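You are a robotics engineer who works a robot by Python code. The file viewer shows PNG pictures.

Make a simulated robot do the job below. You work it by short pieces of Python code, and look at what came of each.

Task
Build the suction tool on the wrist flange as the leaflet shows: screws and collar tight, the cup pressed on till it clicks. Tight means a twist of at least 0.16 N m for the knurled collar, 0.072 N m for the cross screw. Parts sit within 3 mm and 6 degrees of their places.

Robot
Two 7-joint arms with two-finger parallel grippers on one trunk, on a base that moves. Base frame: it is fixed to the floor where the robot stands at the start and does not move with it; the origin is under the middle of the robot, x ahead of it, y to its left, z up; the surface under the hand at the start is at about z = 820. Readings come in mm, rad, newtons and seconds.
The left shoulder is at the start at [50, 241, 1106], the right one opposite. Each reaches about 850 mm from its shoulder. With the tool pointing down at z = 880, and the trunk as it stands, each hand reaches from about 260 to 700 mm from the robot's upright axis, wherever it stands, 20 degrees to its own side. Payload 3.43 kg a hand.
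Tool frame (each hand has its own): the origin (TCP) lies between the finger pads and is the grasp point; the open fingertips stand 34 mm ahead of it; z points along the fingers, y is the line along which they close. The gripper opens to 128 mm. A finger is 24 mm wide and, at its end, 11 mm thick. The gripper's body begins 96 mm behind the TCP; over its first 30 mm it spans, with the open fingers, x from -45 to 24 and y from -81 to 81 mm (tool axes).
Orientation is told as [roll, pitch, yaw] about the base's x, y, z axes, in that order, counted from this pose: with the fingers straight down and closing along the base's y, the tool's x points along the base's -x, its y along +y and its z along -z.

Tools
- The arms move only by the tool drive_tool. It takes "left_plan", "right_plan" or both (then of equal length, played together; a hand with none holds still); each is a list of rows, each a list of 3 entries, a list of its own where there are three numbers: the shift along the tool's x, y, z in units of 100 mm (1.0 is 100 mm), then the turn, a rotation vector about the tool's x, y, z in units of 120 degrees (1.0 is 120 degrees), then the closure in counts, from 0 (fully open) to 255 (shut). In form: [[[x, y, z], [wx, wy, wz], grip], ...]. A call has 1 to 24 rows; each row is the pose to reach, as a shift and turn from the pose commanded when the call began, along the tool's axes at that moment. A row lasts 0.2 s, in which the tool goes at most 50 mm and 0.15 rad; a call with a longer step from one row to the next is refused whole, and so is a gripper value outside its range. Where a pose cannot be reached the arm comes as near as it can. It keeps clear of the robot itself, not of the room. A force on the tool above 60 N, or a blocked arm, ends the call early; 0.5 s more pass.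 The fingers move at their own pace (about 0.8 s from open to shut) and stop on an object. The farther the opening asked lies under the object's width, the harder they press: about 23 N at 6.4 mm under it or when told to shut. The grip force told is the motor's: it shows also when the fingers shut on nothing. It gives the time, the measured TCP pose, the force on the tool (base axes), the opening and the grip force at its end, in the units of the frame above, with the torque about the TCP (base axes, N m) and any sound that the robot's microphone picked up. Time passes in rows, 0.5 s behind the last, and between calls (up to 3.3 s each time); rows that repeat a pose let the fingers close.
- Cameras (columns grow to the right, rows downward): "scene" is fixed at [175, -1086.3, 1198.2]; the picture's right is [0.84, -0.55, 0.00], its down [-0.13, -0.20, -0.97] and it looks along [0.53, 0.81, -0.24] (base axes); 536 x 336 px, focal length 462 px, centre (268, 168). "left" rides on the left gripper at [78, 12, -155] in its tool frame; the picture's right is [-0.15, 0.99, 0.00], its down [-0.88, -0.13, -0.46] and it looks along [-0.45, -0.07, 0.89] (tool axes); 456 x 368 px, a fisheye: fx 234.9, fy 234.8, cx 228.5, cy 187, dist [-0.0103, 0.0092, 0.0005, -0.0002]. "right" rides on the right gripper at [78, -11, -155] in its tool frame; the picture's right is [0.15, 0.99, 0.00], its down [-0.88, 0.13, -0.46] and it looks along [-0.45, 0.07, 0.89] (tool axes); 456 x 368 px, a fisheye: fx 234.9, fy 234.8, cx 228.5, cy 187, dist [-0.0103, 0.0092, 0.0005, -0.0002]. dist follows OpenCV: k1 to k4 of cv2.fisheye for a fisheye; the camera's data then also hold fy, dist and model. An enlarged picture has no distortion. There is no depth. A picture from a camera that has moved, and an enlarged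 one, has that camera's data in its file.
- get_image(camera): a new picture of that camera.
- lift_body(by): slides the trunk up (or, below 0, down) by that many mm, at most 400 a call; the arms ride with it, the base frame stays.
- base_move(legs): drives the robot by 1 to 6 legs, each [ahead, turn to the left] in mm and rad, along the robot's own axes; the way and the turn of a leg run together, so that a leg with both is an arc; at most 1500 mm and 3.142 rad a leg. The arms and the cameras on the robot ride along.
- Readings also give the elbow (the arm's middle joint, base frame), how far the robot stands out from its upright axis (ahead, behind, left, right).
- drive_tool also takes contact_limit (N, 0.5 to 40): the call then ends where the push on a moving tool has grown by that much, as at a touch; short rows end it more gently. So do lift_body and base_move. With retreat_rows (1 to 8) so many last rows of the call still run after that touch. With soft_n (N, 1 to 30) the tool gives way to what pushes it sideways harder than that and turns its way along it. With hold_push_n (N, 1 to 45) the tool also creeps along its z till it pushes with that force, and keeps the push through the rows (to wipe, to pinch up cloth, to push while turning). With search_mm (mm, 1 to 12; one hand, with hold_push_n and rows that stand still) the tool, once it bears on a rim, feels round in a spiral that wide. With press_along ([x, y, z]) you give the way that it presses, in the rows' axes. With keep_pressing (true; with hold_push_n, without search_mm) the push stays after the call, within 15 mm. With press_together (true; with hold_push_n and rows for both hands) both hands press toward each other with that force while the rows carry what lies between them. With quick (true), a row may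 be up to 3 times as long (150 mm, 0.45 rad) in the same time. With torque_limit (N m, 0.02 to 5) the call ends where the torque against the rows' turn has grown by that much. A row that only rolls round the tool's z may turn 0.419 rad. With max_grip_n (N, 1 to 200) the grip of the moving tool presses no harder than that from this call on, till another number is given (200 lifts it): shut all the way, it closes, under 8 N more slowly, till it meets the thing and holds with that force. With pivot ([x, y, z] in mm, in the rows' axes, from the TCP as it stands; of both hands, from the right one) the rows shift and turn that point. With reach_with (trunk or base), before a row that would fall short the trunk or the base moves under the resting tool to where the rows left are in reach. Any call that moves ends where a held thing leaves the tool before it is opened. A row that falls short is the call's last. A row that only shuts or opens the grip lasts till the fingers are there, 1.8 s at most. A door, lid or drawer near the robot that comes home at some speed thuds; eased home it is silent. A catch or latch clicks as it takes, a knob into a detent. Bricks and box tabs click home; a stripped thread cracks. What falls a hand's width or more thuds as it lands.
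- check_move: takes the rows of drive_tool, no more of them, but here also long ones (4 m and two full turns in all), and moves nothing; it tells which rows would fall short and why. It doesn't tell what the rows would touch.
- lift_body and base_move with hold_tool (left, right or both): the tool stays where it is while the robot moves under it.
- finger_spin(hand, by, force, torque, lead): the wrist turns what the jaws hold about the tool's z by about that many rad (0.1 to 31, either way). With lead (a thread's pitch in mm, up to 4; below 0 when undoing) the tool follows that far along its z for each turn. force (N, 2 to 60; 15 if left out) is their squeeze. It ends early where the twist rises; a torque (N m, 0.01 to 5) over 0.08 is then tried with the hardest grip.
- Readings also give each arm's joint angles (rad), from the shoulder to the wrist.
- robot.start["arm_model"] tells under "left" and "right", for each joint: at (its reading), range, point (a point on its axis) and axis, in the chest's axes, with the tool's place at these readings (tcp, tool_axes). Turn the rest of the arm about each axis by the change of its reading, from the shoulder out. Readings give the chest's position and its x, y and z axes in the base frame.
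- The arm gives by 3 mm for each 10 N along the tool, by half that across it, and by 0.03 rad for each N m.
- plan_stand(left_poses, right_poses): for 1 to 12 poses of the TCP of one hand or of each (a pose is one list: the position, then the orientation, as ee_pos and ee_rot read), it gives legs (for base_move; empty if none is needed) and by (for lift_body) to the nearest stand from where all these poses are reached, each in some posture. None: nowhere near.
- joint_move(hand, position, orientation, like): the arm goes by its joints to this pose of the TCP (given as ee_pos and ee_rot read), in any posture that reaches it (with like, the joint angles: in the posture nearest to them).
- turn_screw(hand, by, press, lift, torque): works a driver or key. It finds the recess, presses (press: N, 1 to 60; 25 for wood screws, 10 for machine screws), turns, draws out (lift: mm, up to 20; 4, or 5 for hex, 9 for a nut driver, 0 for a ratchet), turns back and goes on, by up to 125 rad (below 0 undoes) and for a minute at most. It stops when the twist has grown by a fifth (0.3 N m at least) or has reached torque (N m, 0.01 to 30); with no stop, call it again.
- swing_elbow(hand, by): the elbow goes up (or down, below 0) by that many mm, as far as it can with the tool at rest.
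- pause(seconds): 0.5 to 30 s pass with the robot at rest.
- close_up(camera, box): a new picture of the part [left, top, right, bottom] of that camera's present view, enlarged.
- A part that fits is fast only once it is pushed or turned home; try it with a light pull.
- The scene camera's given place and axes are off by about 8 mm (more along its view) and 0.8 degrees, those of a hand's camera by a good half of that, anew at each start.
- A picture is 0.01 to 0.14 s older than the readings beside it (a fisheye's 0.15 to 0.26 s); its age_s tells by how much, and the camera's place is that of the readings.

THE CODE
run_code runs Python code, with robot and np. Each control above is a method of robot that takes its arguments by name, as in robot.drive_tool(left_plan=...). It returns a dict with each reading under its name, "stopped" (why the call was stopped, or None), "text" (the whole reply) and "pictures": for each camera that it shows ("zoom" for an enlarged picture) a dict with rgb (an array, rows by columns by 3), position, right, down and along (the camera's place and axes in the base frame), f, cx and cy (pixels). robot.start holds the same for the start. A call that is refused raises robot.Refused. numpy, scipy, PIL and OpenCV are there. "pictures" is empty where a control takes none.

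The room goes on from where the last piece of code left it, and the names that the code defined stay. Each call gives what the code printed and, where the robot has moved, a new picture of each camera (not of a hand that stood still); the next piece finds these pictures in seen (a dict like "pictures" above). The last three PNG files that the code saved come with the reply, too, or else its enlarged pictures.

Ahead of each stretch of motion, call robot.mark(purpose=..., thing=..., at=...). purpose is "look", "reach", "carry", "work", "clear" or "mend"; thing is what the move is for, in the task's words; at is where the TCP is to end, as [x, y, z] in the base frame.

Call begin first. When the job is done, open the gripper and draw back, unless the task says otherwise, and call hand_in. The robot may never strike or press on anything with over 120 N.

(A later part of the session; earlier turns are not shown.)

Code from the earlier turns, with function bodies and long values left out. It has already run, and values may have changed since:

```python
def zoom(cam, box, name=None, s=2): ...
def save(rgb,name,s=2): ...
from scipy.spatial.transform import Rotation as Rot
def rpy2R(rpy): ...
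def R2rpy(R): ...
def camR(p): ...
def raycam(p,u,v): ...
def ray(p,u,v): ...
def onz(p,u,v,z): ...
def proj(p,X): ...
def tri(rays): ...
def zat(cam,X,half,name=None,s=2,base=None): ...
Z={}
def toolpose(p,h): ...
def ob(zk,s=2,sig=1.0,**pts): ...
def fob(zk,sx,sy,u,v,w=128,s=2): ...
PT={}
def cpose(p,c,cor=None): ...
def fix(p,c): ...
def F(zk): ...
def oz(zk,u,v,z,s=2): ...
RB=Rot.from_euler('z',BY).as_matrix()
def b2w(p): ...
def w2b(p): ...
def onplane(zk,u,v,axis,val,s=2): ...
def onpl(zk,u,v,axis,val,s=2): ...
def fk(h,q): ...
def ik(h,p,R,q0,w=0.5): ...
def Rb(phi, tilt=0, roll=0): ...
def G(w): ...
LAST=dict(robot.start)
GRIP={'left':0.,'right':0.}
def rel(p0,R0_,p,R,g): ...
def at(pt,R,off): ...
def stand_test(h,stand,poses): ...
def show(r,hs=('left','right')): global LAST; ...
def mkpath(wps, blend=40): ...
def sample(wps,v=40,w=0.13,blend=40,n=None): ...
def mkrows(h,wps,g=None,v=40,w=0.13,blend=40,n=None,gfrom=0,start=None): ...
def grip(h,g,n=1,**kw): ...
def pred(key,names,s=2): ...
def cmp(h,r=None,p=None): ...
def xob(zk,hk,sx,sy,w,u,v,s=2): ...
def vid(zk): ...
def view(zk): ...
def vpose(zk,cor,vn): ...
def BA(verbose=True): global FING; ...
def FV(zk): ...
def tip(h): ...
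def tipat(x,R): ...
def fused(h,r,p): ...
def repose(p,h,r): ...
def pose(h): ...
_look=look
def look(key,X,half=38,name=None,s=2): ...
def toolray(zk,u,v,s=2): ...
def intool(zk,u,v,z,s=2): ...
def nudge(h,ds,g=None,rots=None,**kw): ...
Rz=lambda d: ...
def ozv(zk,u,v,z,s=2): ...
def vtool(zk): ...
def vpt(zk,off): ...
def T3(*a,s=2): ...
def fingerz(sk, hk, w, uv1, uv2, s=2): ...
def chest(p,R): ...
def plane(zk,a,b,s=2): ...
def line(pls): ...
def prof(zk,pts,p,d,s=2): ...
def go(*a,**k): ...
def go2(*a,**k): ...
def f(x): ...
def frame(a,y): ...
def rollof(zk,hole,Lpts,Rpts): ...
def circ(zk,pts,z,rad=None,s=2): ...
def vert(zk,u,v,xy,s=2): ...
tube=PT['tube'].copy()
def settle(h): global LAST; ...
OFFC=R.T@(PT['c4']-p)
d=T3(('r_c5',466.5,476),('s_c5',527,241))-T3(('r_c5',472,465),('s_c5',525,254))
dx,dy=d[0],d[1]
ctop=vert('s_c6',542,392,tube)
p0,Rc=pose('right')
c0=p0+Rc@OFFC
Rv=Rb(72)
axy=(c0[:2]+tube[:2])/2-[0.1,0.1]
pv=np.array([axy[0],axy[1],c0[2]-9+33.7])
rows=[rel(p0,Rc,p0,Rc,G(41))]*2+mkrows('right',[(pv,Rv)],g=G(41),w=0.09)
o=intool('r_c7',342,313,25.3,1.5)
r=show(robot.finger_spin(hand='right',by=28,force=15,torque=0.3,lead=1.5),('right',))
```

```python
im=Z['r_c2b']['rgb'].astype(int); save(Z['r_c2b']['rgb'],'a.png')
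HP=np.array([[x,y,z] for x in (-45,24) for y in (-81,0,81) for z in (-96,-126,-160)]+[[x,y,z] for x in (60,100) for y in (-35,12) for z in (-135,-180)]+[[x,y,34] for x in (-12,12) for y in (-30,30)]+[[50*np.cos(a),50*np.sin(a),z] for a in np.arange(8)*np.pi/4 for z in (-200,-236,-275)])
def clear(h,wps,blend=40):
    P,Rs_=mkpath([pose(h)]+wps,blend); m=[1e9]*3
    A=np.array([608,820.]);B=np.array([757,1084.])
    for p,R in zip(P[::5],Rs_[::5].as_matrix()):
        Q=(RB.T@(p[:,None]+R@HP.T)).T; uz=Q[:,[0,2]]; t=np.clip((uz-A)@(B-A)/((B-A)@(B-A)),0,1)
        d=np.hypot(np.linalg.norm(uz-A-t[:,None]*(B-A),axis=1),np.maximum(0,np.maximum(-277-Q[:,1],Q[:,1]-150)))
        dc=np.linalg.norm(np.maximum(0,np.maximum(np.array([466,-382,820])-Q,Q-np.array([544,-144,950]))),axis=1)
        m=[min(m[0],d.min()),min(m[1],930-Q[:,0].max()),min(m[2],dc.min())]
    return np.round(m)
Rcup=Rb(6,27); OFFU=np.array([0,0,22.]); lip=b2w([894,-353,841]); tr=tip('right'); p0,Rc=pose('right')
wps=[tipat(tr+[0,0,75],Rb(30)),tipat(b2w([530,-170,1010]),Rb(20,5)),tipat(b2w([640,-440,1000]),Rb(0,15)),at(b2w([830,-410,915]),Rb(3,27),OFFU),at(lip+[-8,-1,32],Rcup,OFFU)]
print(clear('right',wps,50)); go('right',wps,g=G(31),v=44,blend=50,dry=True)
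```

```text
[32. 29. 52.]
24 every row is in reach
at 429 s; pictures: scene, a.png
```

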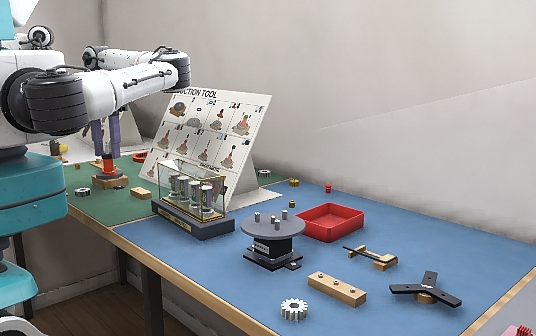

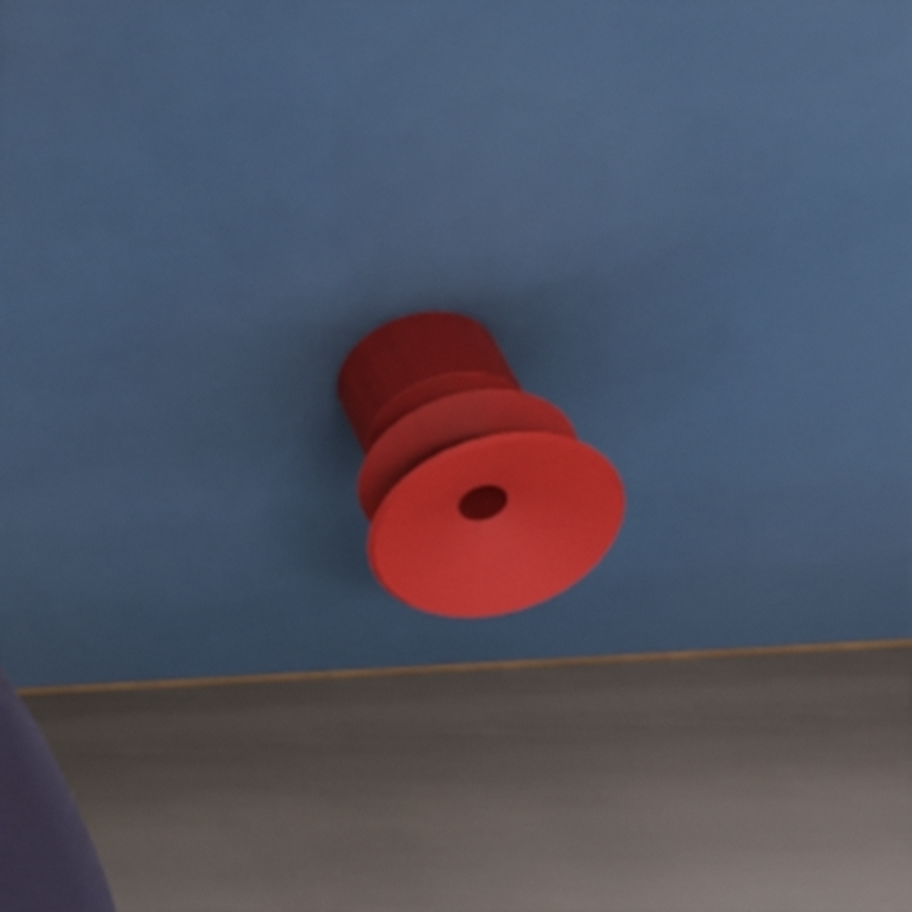

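```python
ob('r_c2b',lip=(496,524.5));ob('s_cc',lip=(315.5,140)); BA(['lip']); lip=PT['lip'].copy(); print(w2b(lip))
wps[-1]=at(lip+[-8,-1,32],Rcup,OFFU); print(clear('right',wps,50))
robot.mark(purpose='reach',thing='red suction cup',at=at(lip,Rcup,OFFU)[0].tolist())
r=go('right',wps,g=G(31),gfrom=6,v=45,blend=50)
settle('right')
look('r_w1',lip,38,'a.png');look('s_w1',lip+[0,0,8],15,'b.png');pred('r_w1',['lip'])
```

```text
scene [-3.41  1.42 -7.04] [-0.65 -0.43 -0.06] sd [1.51 1.61 1.43] [0.08 0.07 0.06]
left [ 0.27  2.32 -1.43] [ 0.19 -0.34  0.57] sd [0.33 0.44 0.45] [0.11 0.08 0.05]
right [ 2.63 -2.69  3.67] [ 0.04 -0.14 -0.65] sd [0.3  0.44 0.44] [0.11 0.08 0.06]
fing [11.68  0.8  33.61] cost 105.9
big [('r_f1', -1, 3.4), ('l_t4', 'r_t4', 2.8), ('l_t4', 'r_t4', 3.2)]
lip [ 943.94 -186.64  840.3 ] [1.29 1.26 0.99]
[ 895.65 -351.65  840.3 ]
[32. 27. 52.]
t 434.2 stopped: None
  > right joints allow a turn about the tool's z of: [5.76, -0.175]
  right [929.4, -187.7, 893.2] [-0.002, -0.472, 0.287] F [1.0, -0.2, -0.1] T [-0.02, -0.02, 0.0] w 30.5 gf 0.1 q [1.546, 0.96, -1.534, 1.18, -1.761, 1.141, -2.758] el [572.4, -381.8, 1101.2]
settled 434.7 [929.1, -187.5, 893.2] [-0.39, -0.09, -0.02]
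r_w1 {'lip': (467.3, 485.4)}
at 435 s; pictures: scene, right, a.png, b.png
```

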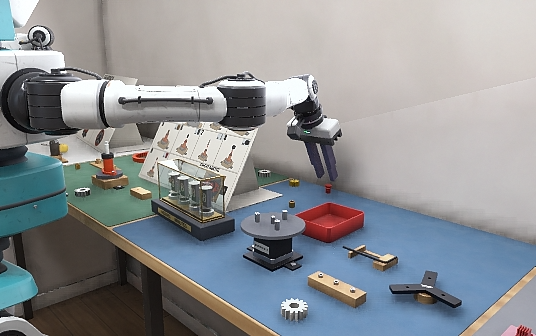

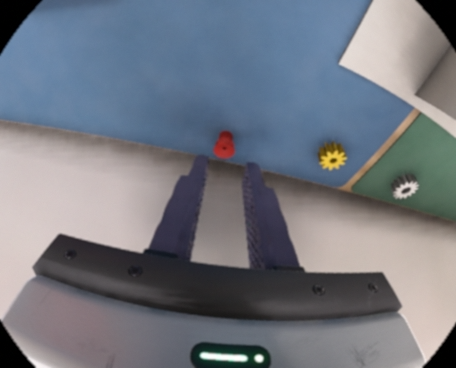

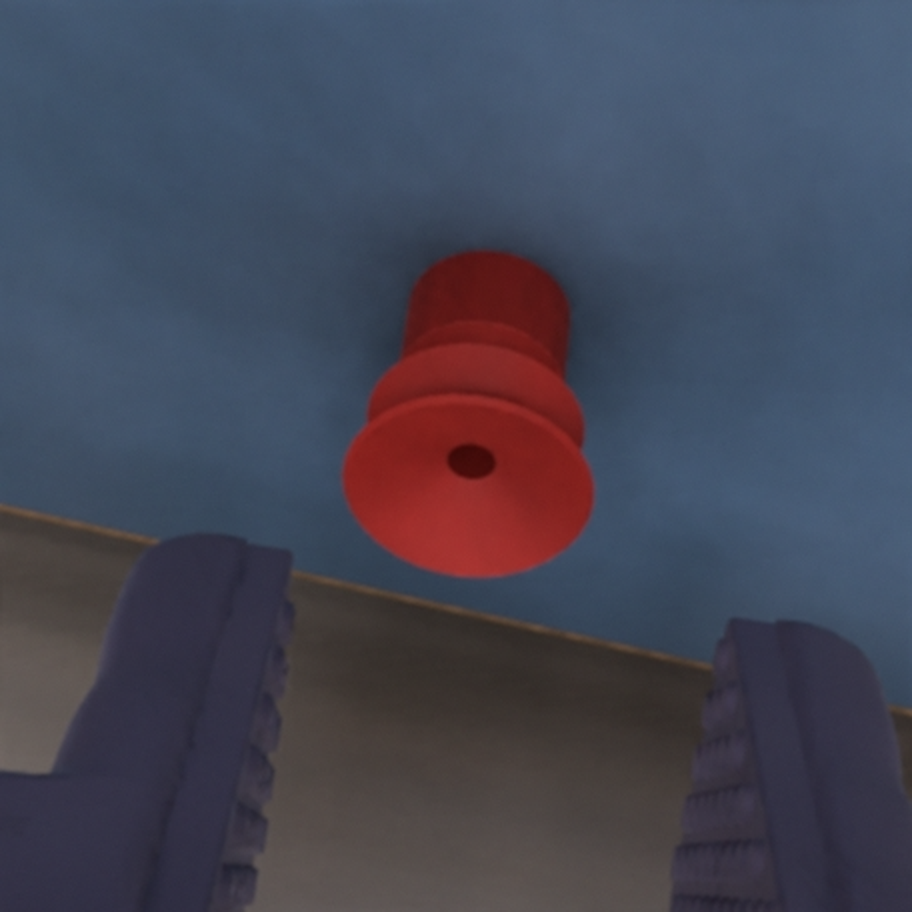

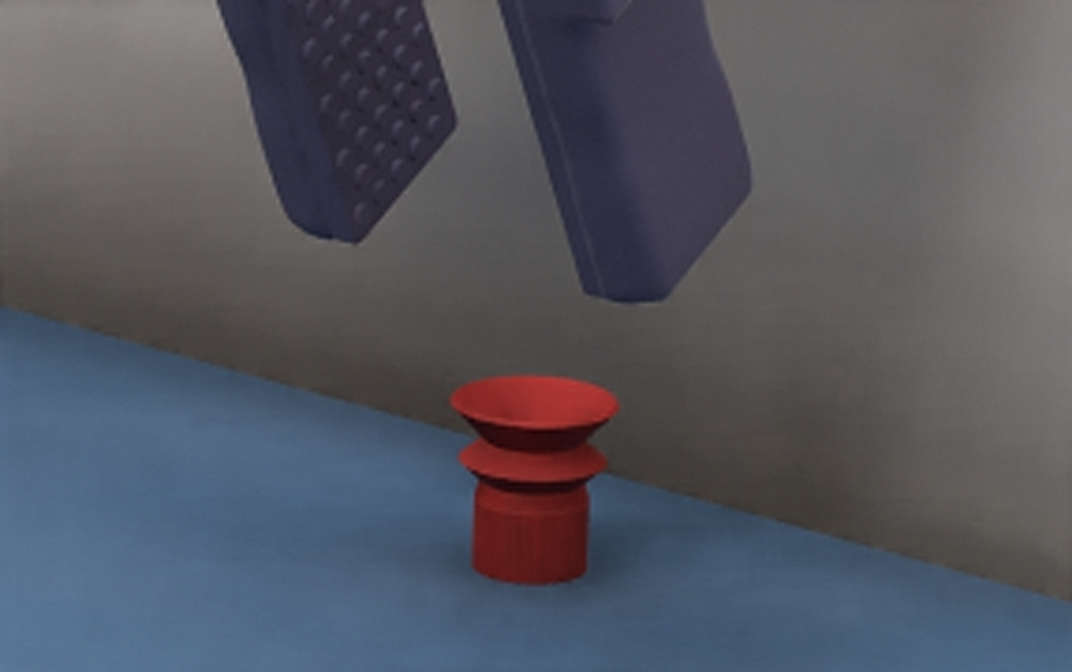

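```python
ob('r_w1',lip=(468.5,486)); xob('s_w1','r_w1',1,1,30.5,358,245);xob('s_w1','r_w1',-1,1,30.5,458,124);xob('s_w1','r_w1',1,-1,30.5,585,293)
BA(['lip']); lip=PT['lip'].copy(); OFFU=np.array([-1.5,0,21.]); d=lip-vpt('r_w1',OFFU); print(d)
r=nudge('right',[d*[.45,.6,.25],d*[.8,1,.55],d*[1,1,.85],d])
settle('right')
look('r_w2',lip,38,'a.png');look('s_w2',lip+[0,0,0],15,'b.png',1.5)
```

```text
scene [-3.62  1.57 -6.74] [-0.64 -0.43 -0.08] sd [1.47 1.59 1.2 ] [0.08 0.07 0.05]
left [ 0.29  2.3  -1.39] [ 0.19 -0.35  0.57] sd [0.33 0.43 0.44] [0.11 0.08 0.05]
right [ 2.64 -2.72  3.71] [ 0.04 -0.15 -0.65] sd [0.3  0.44 0.43] [0.11 0.08 0.06]
fing [11.67  0.8  33.66] cost 106.3
big [('r_f1', -1, 3.5), ('l_t4', 'r_t4', 2.8), ('l_t4', 'r_t4', 3.2)]
lip [ 943.51 -186.87  840.62] [0.68 0.61 0.68]
[  3.75  -2.85 -34.91]
t 435.9 stopped: None
  > right joints allow a turn about the tool's z of: [5.76, -0.175]
  right [930.8, -191.8, 858.9] [-0.001, -0.475, 0.284] F [0.0, 0.0, 0.4] T [0.02, 0.03, -0.01] w 30.5 gf 0.0 q [1.48, 0.96, -1.543, 1.164, -1.772, 1.063, -2.758] el [571.8, -378.3, 1089.6]
settled 436.4 [930.7, -192.0, 858.9] [0.27, -0.29, -0.09]
at 436 s; pictures: scene, right, a.png, b.png
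```

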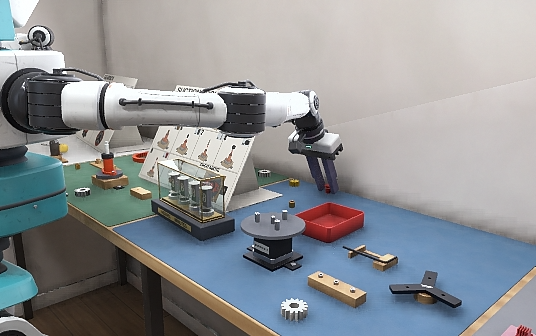

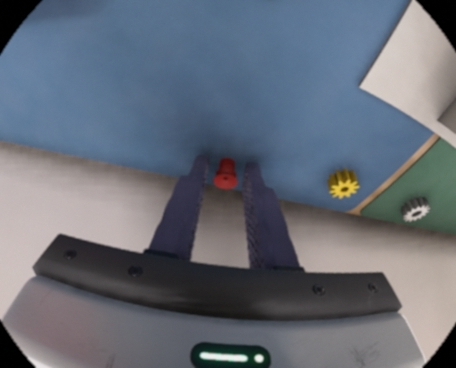

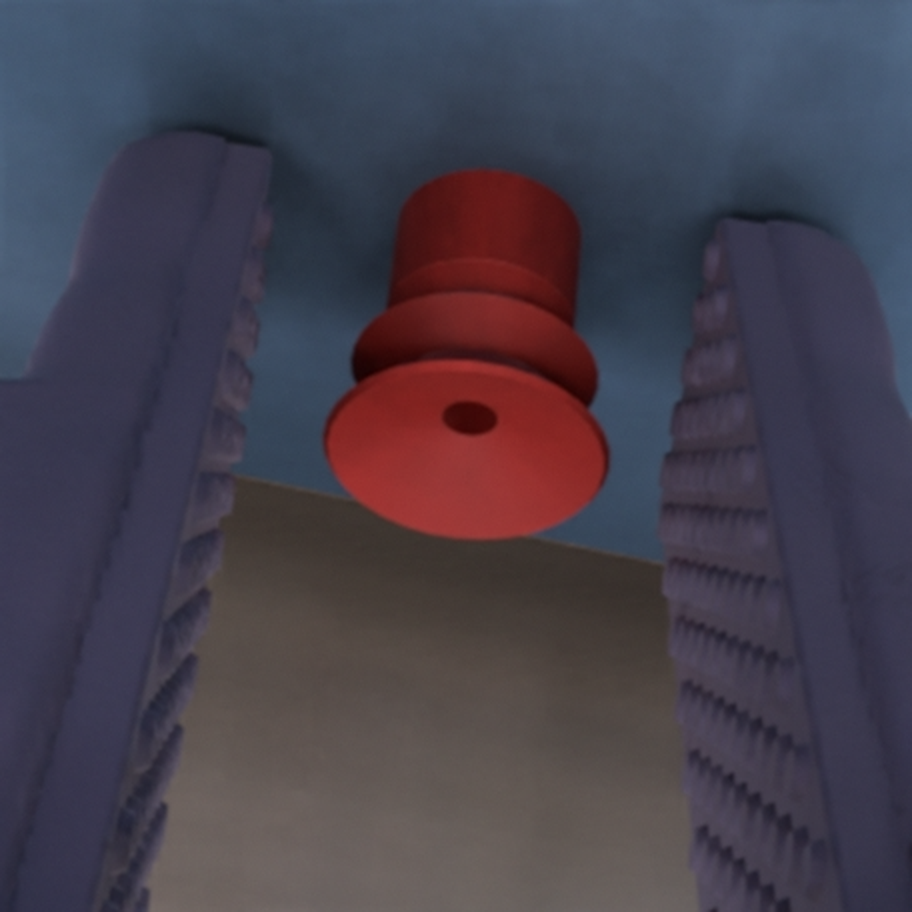

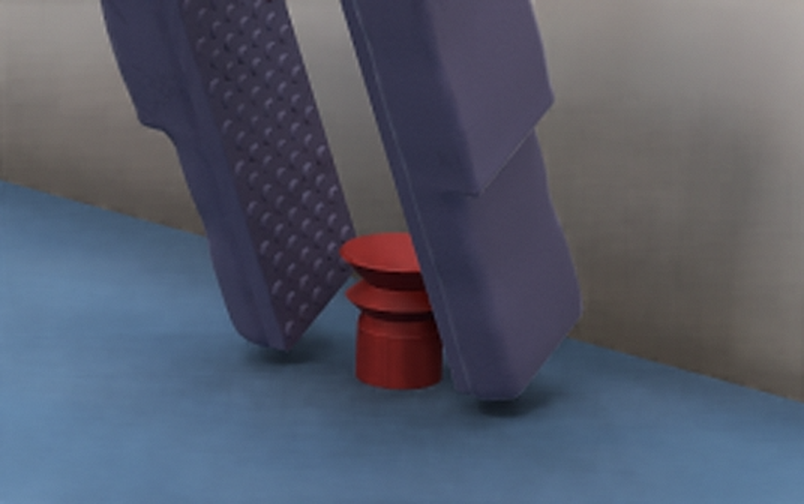

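```python
p0,Rc=pose('right'); o=Rc.T@(ozv('r_w2',466.5,450,lip[2])-p0); print(o)
sh=Rc@[0,o[1]*0.8,0]
r=show(robot.drive_tool(right_plan=[rel(p0,Rc,p0+sh,Rc,GRIP['right'])]+[rel(p0,Rc,p0+sh,Rc,255)]*2,max_grip_n=18),('right',)); GRIP['right']=255
settle('right'); print(LAST['right_gripper_width'],LAST['right_grasp_force'])
look('r_w3',lip,38,'a.png');look('s_w3',lip+[0,0,0],15,'b.png',1.5)
```

```text
[-3.77  0.33 22.12]
t 437.9 stopped: None
  > right joints allow a turn about the tool's z of: [5.76, -0.175]
  right [931.2, -190.3, 858.5] [-0.001, -0.475, 0.284] F [-0.5, -0.2, -0.1] T [0.01, 0.04, -0.02] w 18.6 gf 18.0 q [1.48, 0.956, -1.543, 1.161, -1.772, 1.063, -2.759] el [571.0, -377.8, 1086.6]
   right_mean force [-0.76, -0.13, 0.08]
settled 438.4 [931.2, -190.3, 858.5] [0.13, 0.01, -0.21]
18.6 18.0
at 438 s; pictures: scene, right, a.png, b.png
```

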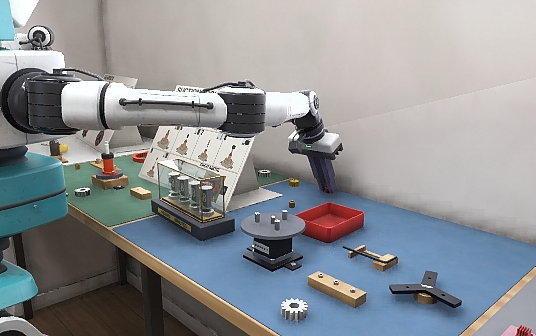

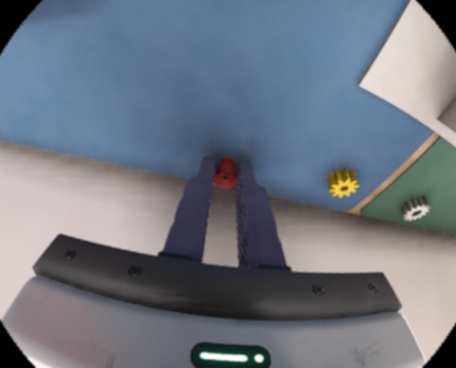

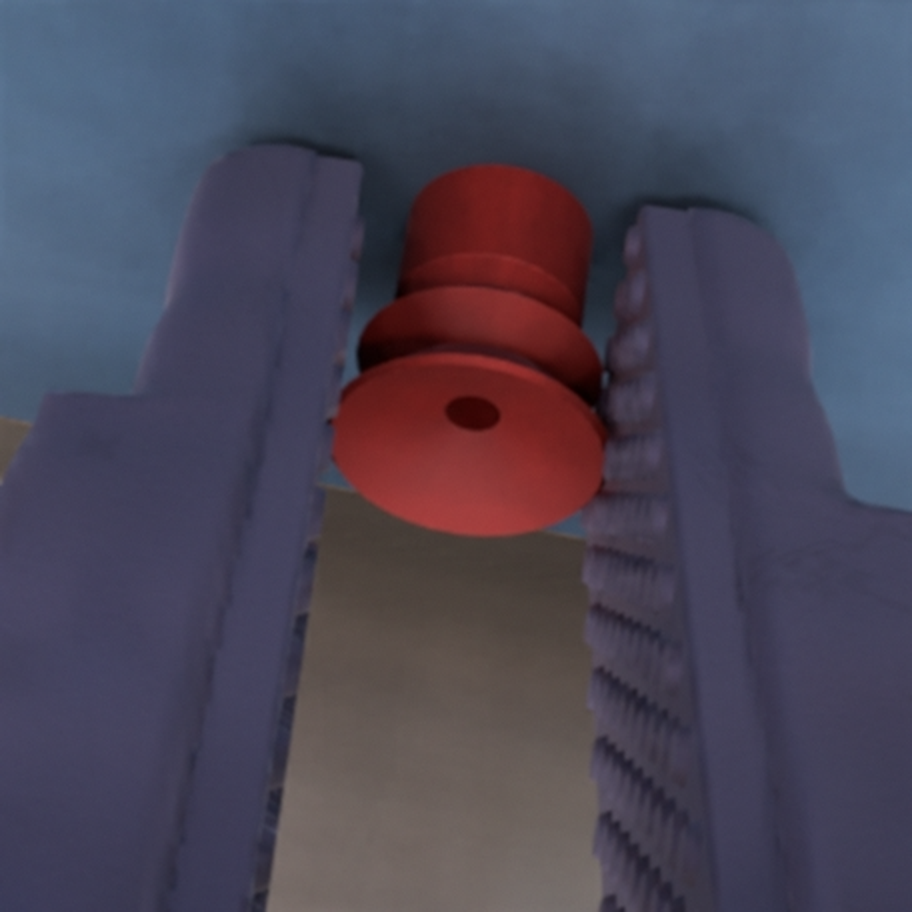

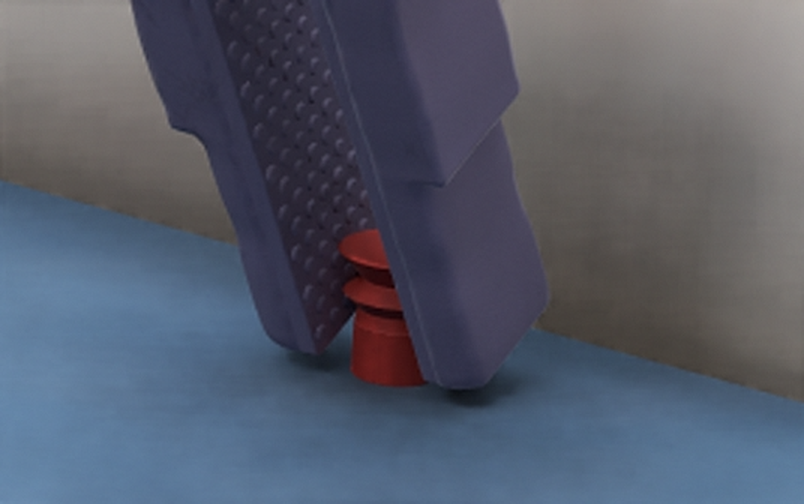

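```python
p0,Rc=pose('right'); lp=ozv('r_w3',468,445,lip[2]); OFFU=Rc.T@(lp-p0); OFFU[1]=0; OFFV=OFFU+Rc.T@[0,0,-20.6]+[0,0.7,0]; print(OFFU,OFFV)
Rw=Rz(61)@Rc; pt_=PT['ptop'].copy(); b0=p0+Rc@OFFV
wps=[at(b0+[-6,-3,35],Rc,OFFV),at(b2w([820,-415,905]),Rz(-3)@Rc,OFFV),at(b2w([630,-440,995]),Rc,OFFV),at(b2w([535,-150,1005]),Rz(38)@Rc,OFFV),at(pt_+[0,-10,42],Rw,OFFV),at(pt_+[0.6,1,6],Rw,OFFV)]
print(clear('right',wps,50))
robot.mark(purpose='carry',thing='red suction cup',at=at(pt_-[0,0,8],Rw,OFFV)[0].tolist())
assert clear('right',wps,50)[0]>22 and clear('right',wps,50)[2]>20
r=go('right',wps,v=48,blend=50)
settle('right'); p0,Rc=pose('right'); print(pt_-(p0+Rc@OFFV))
look('r_w4',pt_+[0,0,8],38,'a.png');look('s_w4',pt_+[0,0,0],14,'b.png');look('l_w4',pt_+[0,0,0],30,'c.png')
```

```text
[-3.02  0.   21.27] [ 6.39  0.7  39.59]
[31. 19. 54.]
t 443.3 stopped: None
  > right joints allow a turn about the tool's z of: [5.585, -0.698]
  right [470.5, 198.7, 989.7] [0.007, -0.471, 1.347] F [-1.7, 0.0, -0.8] T [-0.03, 0.01, -0.01] w 18.6 gf 17.7 q [1.803, 0.253, -1.47, 1.96, -1.642, 1.299, -2.314] el [591.8, -169.4, 1177.3]
settled 443.8 [470.6, 198.2, 990.0] [0.25, 0.21, -0.27]
[ 2.83  1.83 -6.71]
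at 444 s; pictures: scene, right, a.png, b.png, c.png
```

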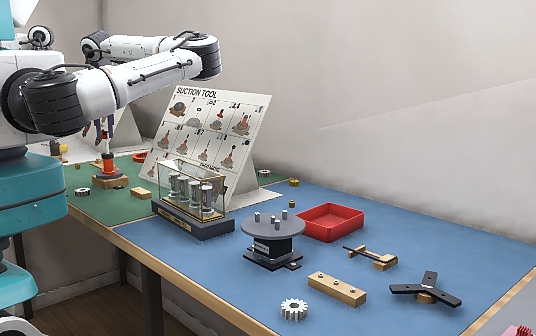

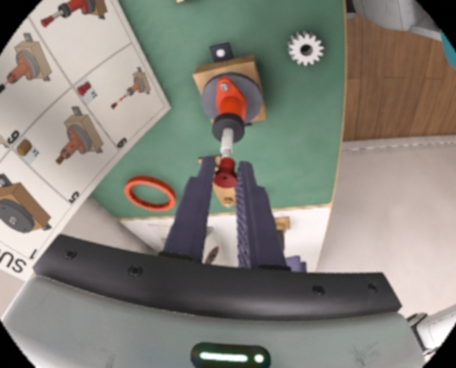

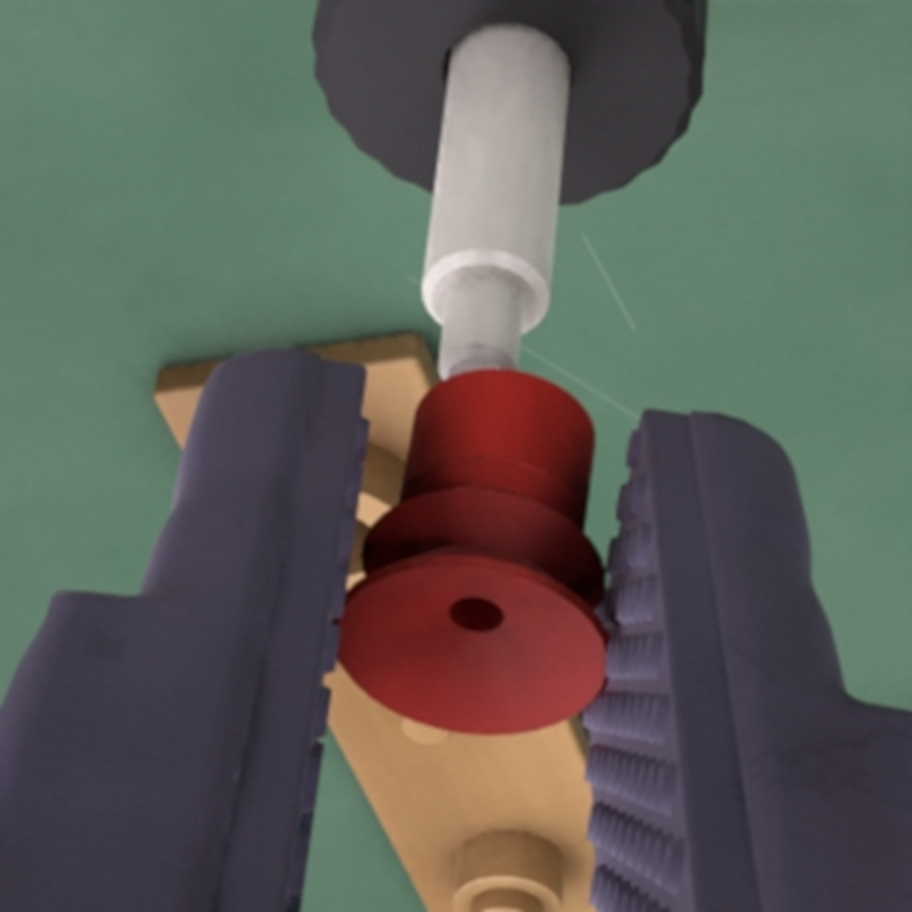

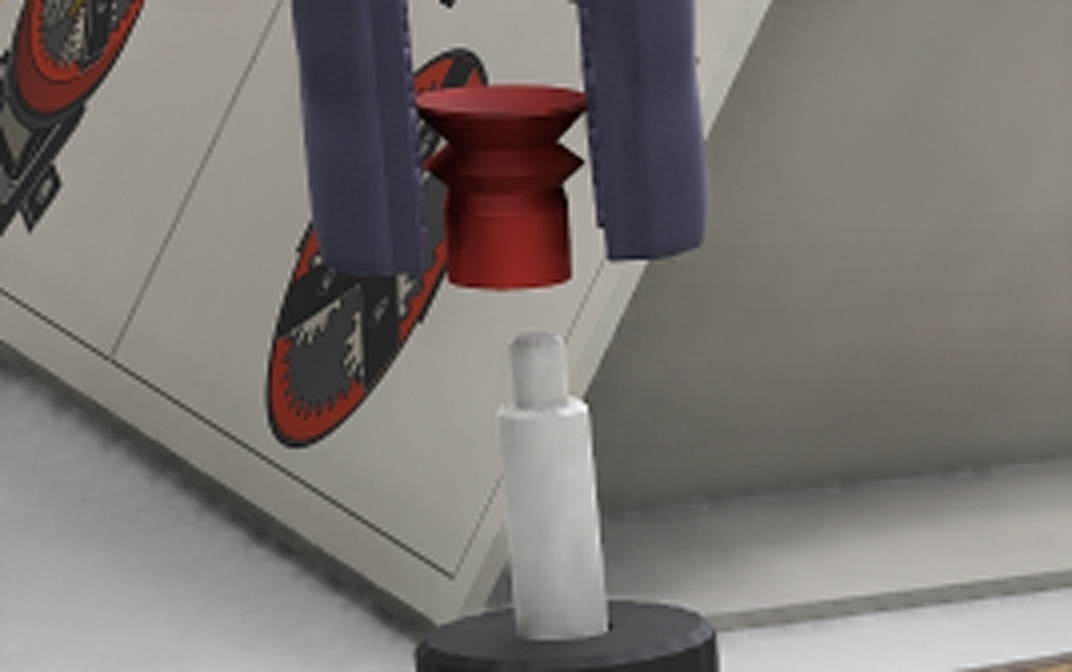

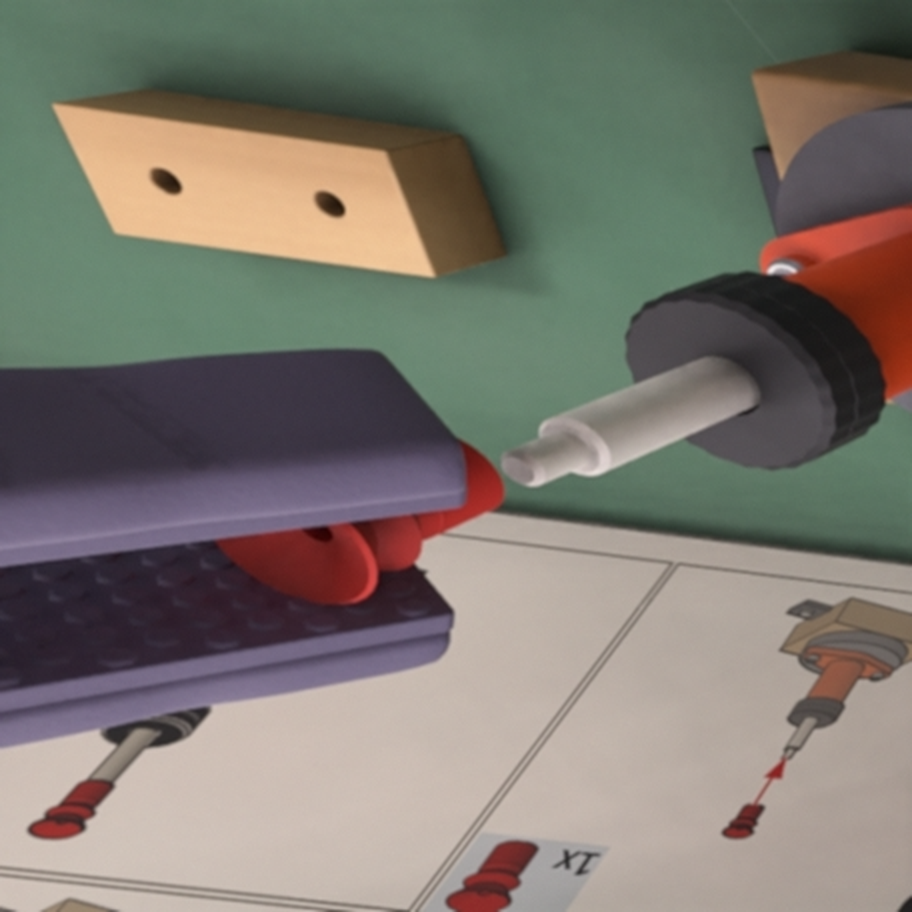

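```python
import inspect
p,R=pose('right'); print(p, p+R@OFFV, p+R@OFFU, pt_)
```

```text
[470.03 197.9  989.68] [471.82 210.06 951.51] [472.63 209.96 972.1 ] [474.66 211.89 944.79]
at 444 s; pictures: none, as the robot has not moved
```

```python
p,R=pose('right'); cb=p+R@OFFV
X=(cb+pt_)/2
look('s_x1',X,28,'a.png'); look('l_x1',X,38,'b.png'); look('r_x1',X,38,'c.png')
for k in ('s_x1','l_x1','r_x1'):
    print(k, 'cb',pred(k,cb), 'lip',pred(k,p+R@OFFU),'pt',pred(k,pt_))
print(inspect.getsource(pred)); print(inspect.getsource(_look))
```

```text
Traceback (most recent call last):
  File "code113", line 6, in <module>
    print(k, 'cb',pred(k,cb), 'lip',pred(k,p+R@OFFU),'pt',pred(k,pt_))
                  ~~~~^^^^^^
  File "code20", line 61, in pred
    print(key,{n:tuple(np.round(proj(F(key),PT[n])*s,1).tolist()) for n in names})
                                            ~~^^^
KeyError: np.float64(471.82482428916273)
at 444 s; pictures: a.png, b.png, c.png
```

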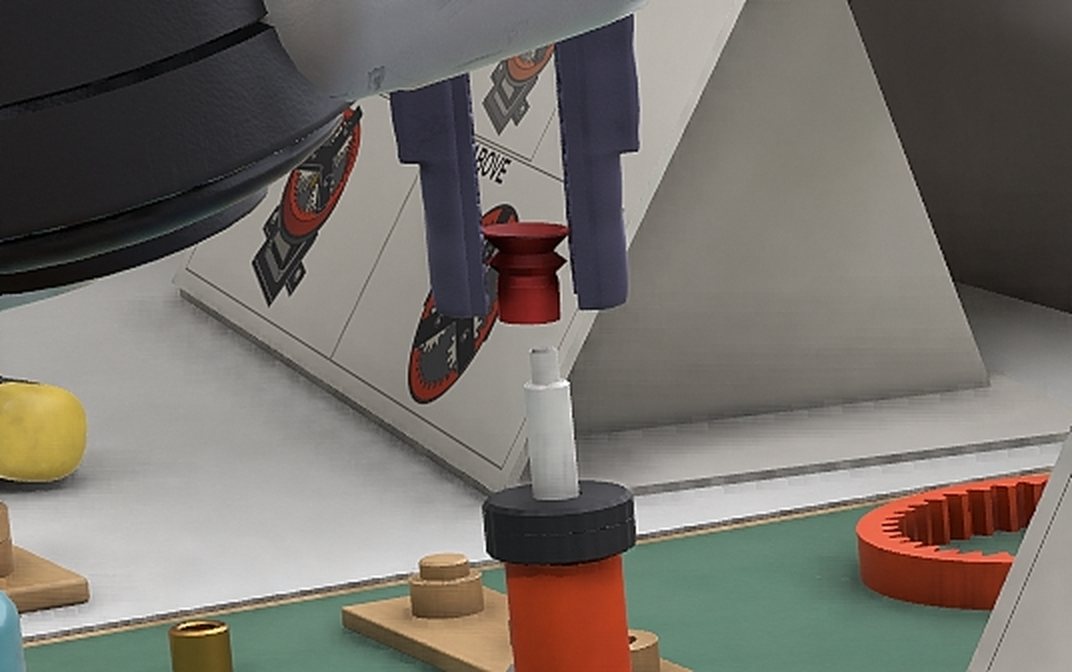

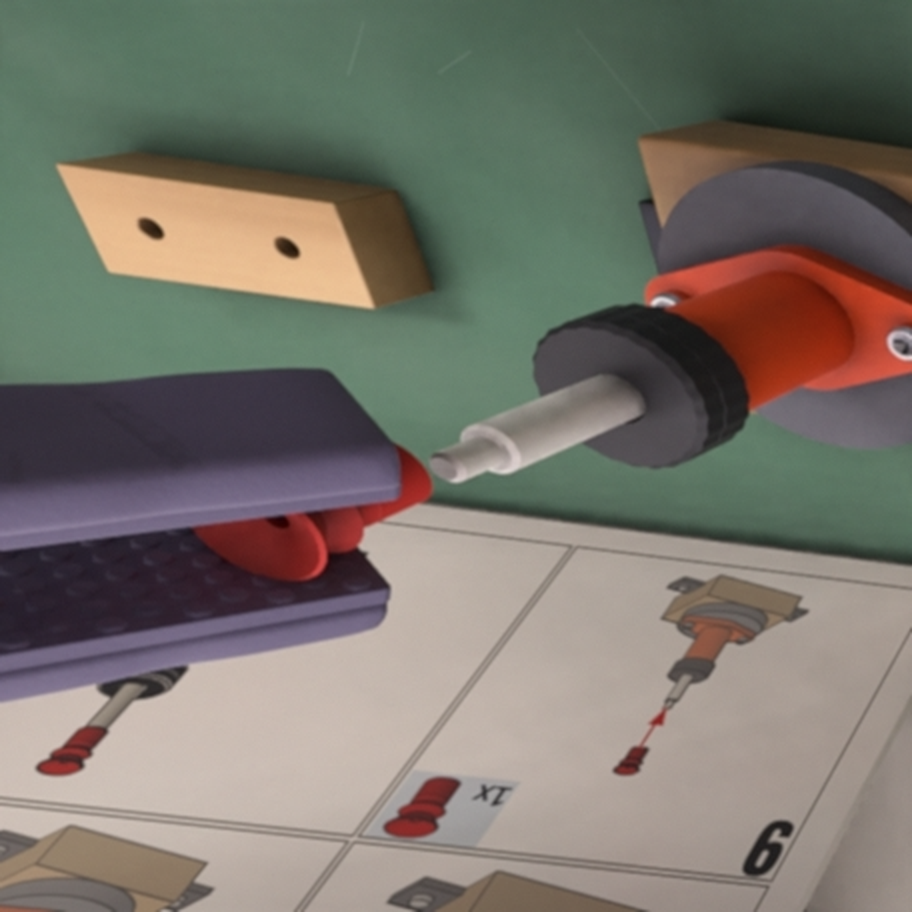

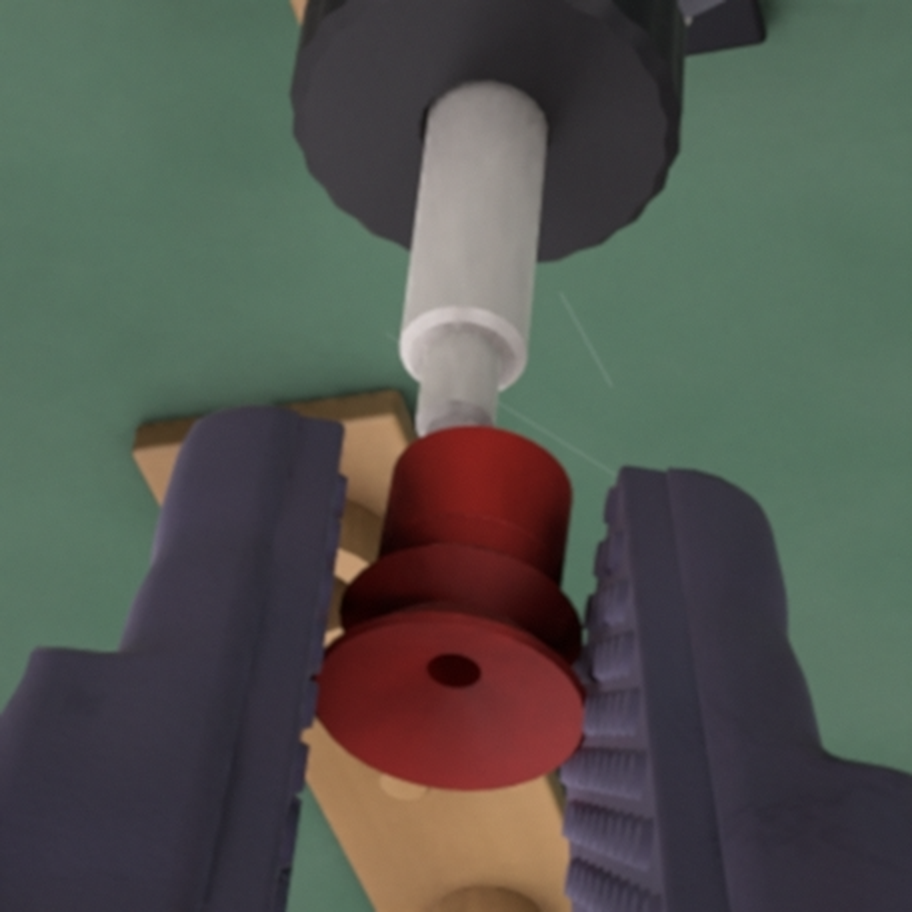

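```python
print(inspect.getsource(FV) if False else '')
from PIL import Image, ImageDraw
p,R=pose('right'); cb=p+R@OFFV; lp=p+R@OFFU
def circ(c,ax,r,n=48):
    ax=np.array(ax,float); ax/=np.linalg.norm(ax); a=np.cross(ax,[1,0,0]); a/=np.linalg.norm(a); b=np.cross(ax,a)
    return [c+r*(np.cos(t)*a+np.sin(t)*b) for t in np.linspace(0,2*np.pi,n)]
def ovl(key,fn,out,cs,box=None,sc=2):
    im=Image.open(fn).convert('RGB')
    if box is None: box=(0,0)+im.size
    im=im.crop(box).resize(((box[2]-box[0])*sc,(box[3]-box[1])*sc),Image.LANCZOS); d=ImageDraw.Draw(im)
    for pts,col in cs:
        for X in pts:
            u,v=(proj(FV(key),X)*2-np.array(box[:2]))*sc
            d.ellipse([u-1,v-1,u+1,v+1],fill=col)
    im.save(out)
ax=lp-cb
cs=[(circ(cb,ax,6.8),'yellow'),(circ(lp,ax,10),'cyan'),(circ(pt_,[0,0,1],3.15,24),'blue'),(circ(pt_-[0,0,8],[0,0,1],5,24),'magenta')]
ovl('s_x1','a.png','d.png',cs,(400,190,680,450),3); ovl('l_x1','b.png','e.png',cs,(160,340,600,620),2); ovl('r_x1','c.png','f.png',cs,(260,280,660,820),2)
```

```text
at 444 s; pictures: d.png, e.png, f.png
```

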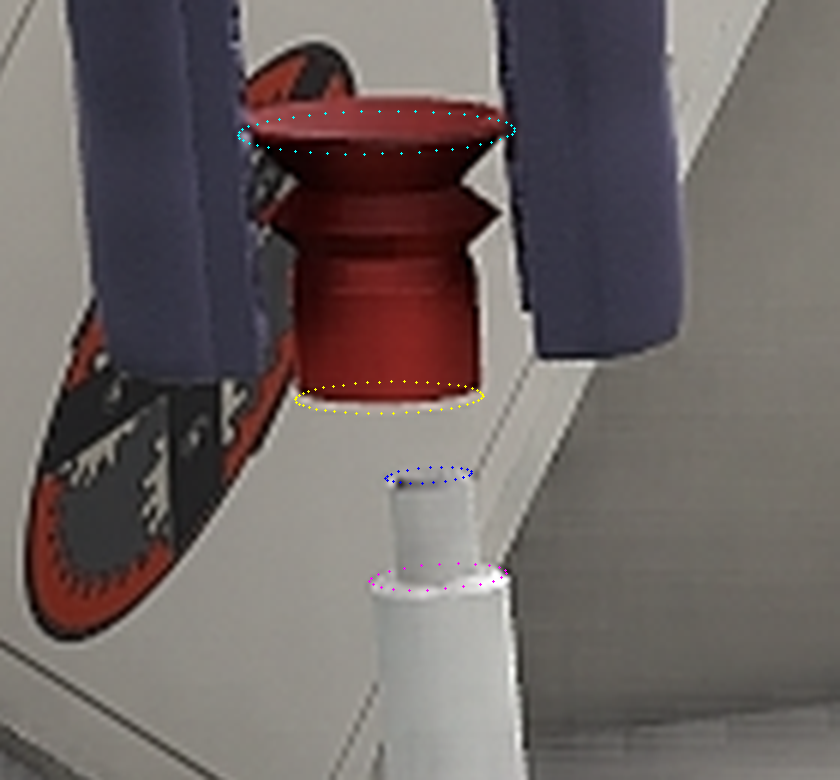

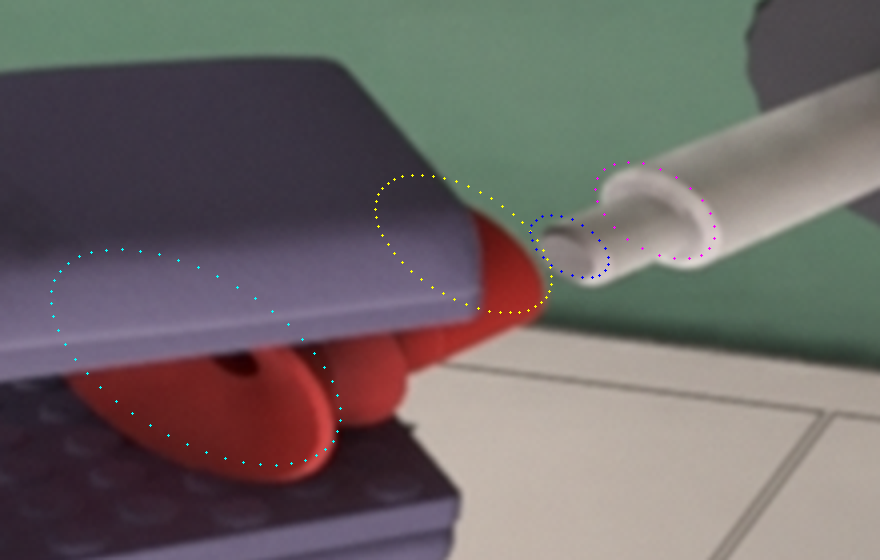

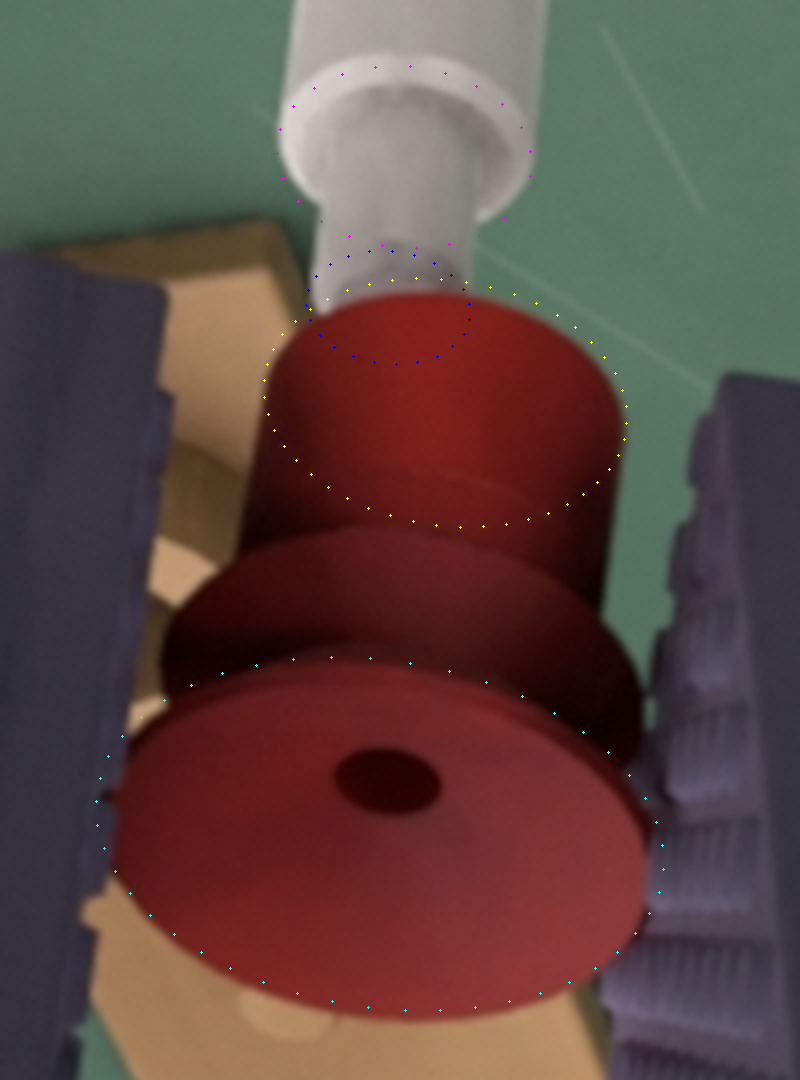

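```python
p,R=pose('right'); cb=p+R@OFFV; lp=p+R@OFFU
ax=(lp-cb)/np.linalg.norm(lp-cb); rv=np.cross(ax,[0,0,1]); print(np.degrees(rv))
Rn=Rot.from_rotvec(rv).as_matrix()@R
goal=pt_+np.array([0.1,-0.1,1.5])
pn=goal-Rn@OFFV; d=pn-p; print(d)
robot.mark(purpose="carry",thing="cup",at=pn.tolist())
nudge('right',[d*0.5,d],rots=[rv*0.5,rv],contact_limit=3)
settle('right')
def chk(tag):
    p,R=pose('right'); cb=p+R@OFFV; lp=p+R@OFFU; print('pt-cb',pt_-cb,'axis',lp-cb)
    X=(cb+pt_)/2
    look('s_'+tag,X,28,'a.png'); look('l_'+tag,X,38,'b.png'); look('r_'+tag,X,38,'c.png')
    ax=lp-cb
    cs=[(circ(cb,ax,6.8),'yellow'),(circ(lp,ax,10),'cyan'),(circ(pt_,[0,0,1],3.15,24),'blue'),(circ(pt_-[0,0,8],[0,0,1],5,24),'magenta')]
    ovl('s_'+tag,'a.png','d.png',cs,(400,190,680,520),3); ovl('l_'+tag,'b.png','e.png',cs,(200,300,680,620),2); ovl('r_'+tag,'c.png','f.png',cs,(260,240,660,780),2)
chk('x2')
```

```text
[-0.28 -2.25  0.  ]
[ 1.44  1.92 -5.25]
t 444.7 stopped: None
  > right joints allow a turn about the tool's z of: [5.585, -0.698]
  right [472.9, 198.4, 984.6] [-0.041, -0.476, 1.37] F [0.4, -0.1, 0.3] T [-0.01, -0.01, -0.02] w 18.6 gf 18.2 q [1.81, 0.239, -1.492, 1.965, -1.677, 1.304, -2.304] el [589.0, -166.4, 1177.6]
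settled 445.2 [473.4, 199.7, 984.2] [-0.16, -0.18, -0.07]
pt-cb [-1.82  0.15 -1.35] axis [-0.05 -0.01 20.61]
at 445 s; pictures: scene, right, d.png, e.png, f.png
```

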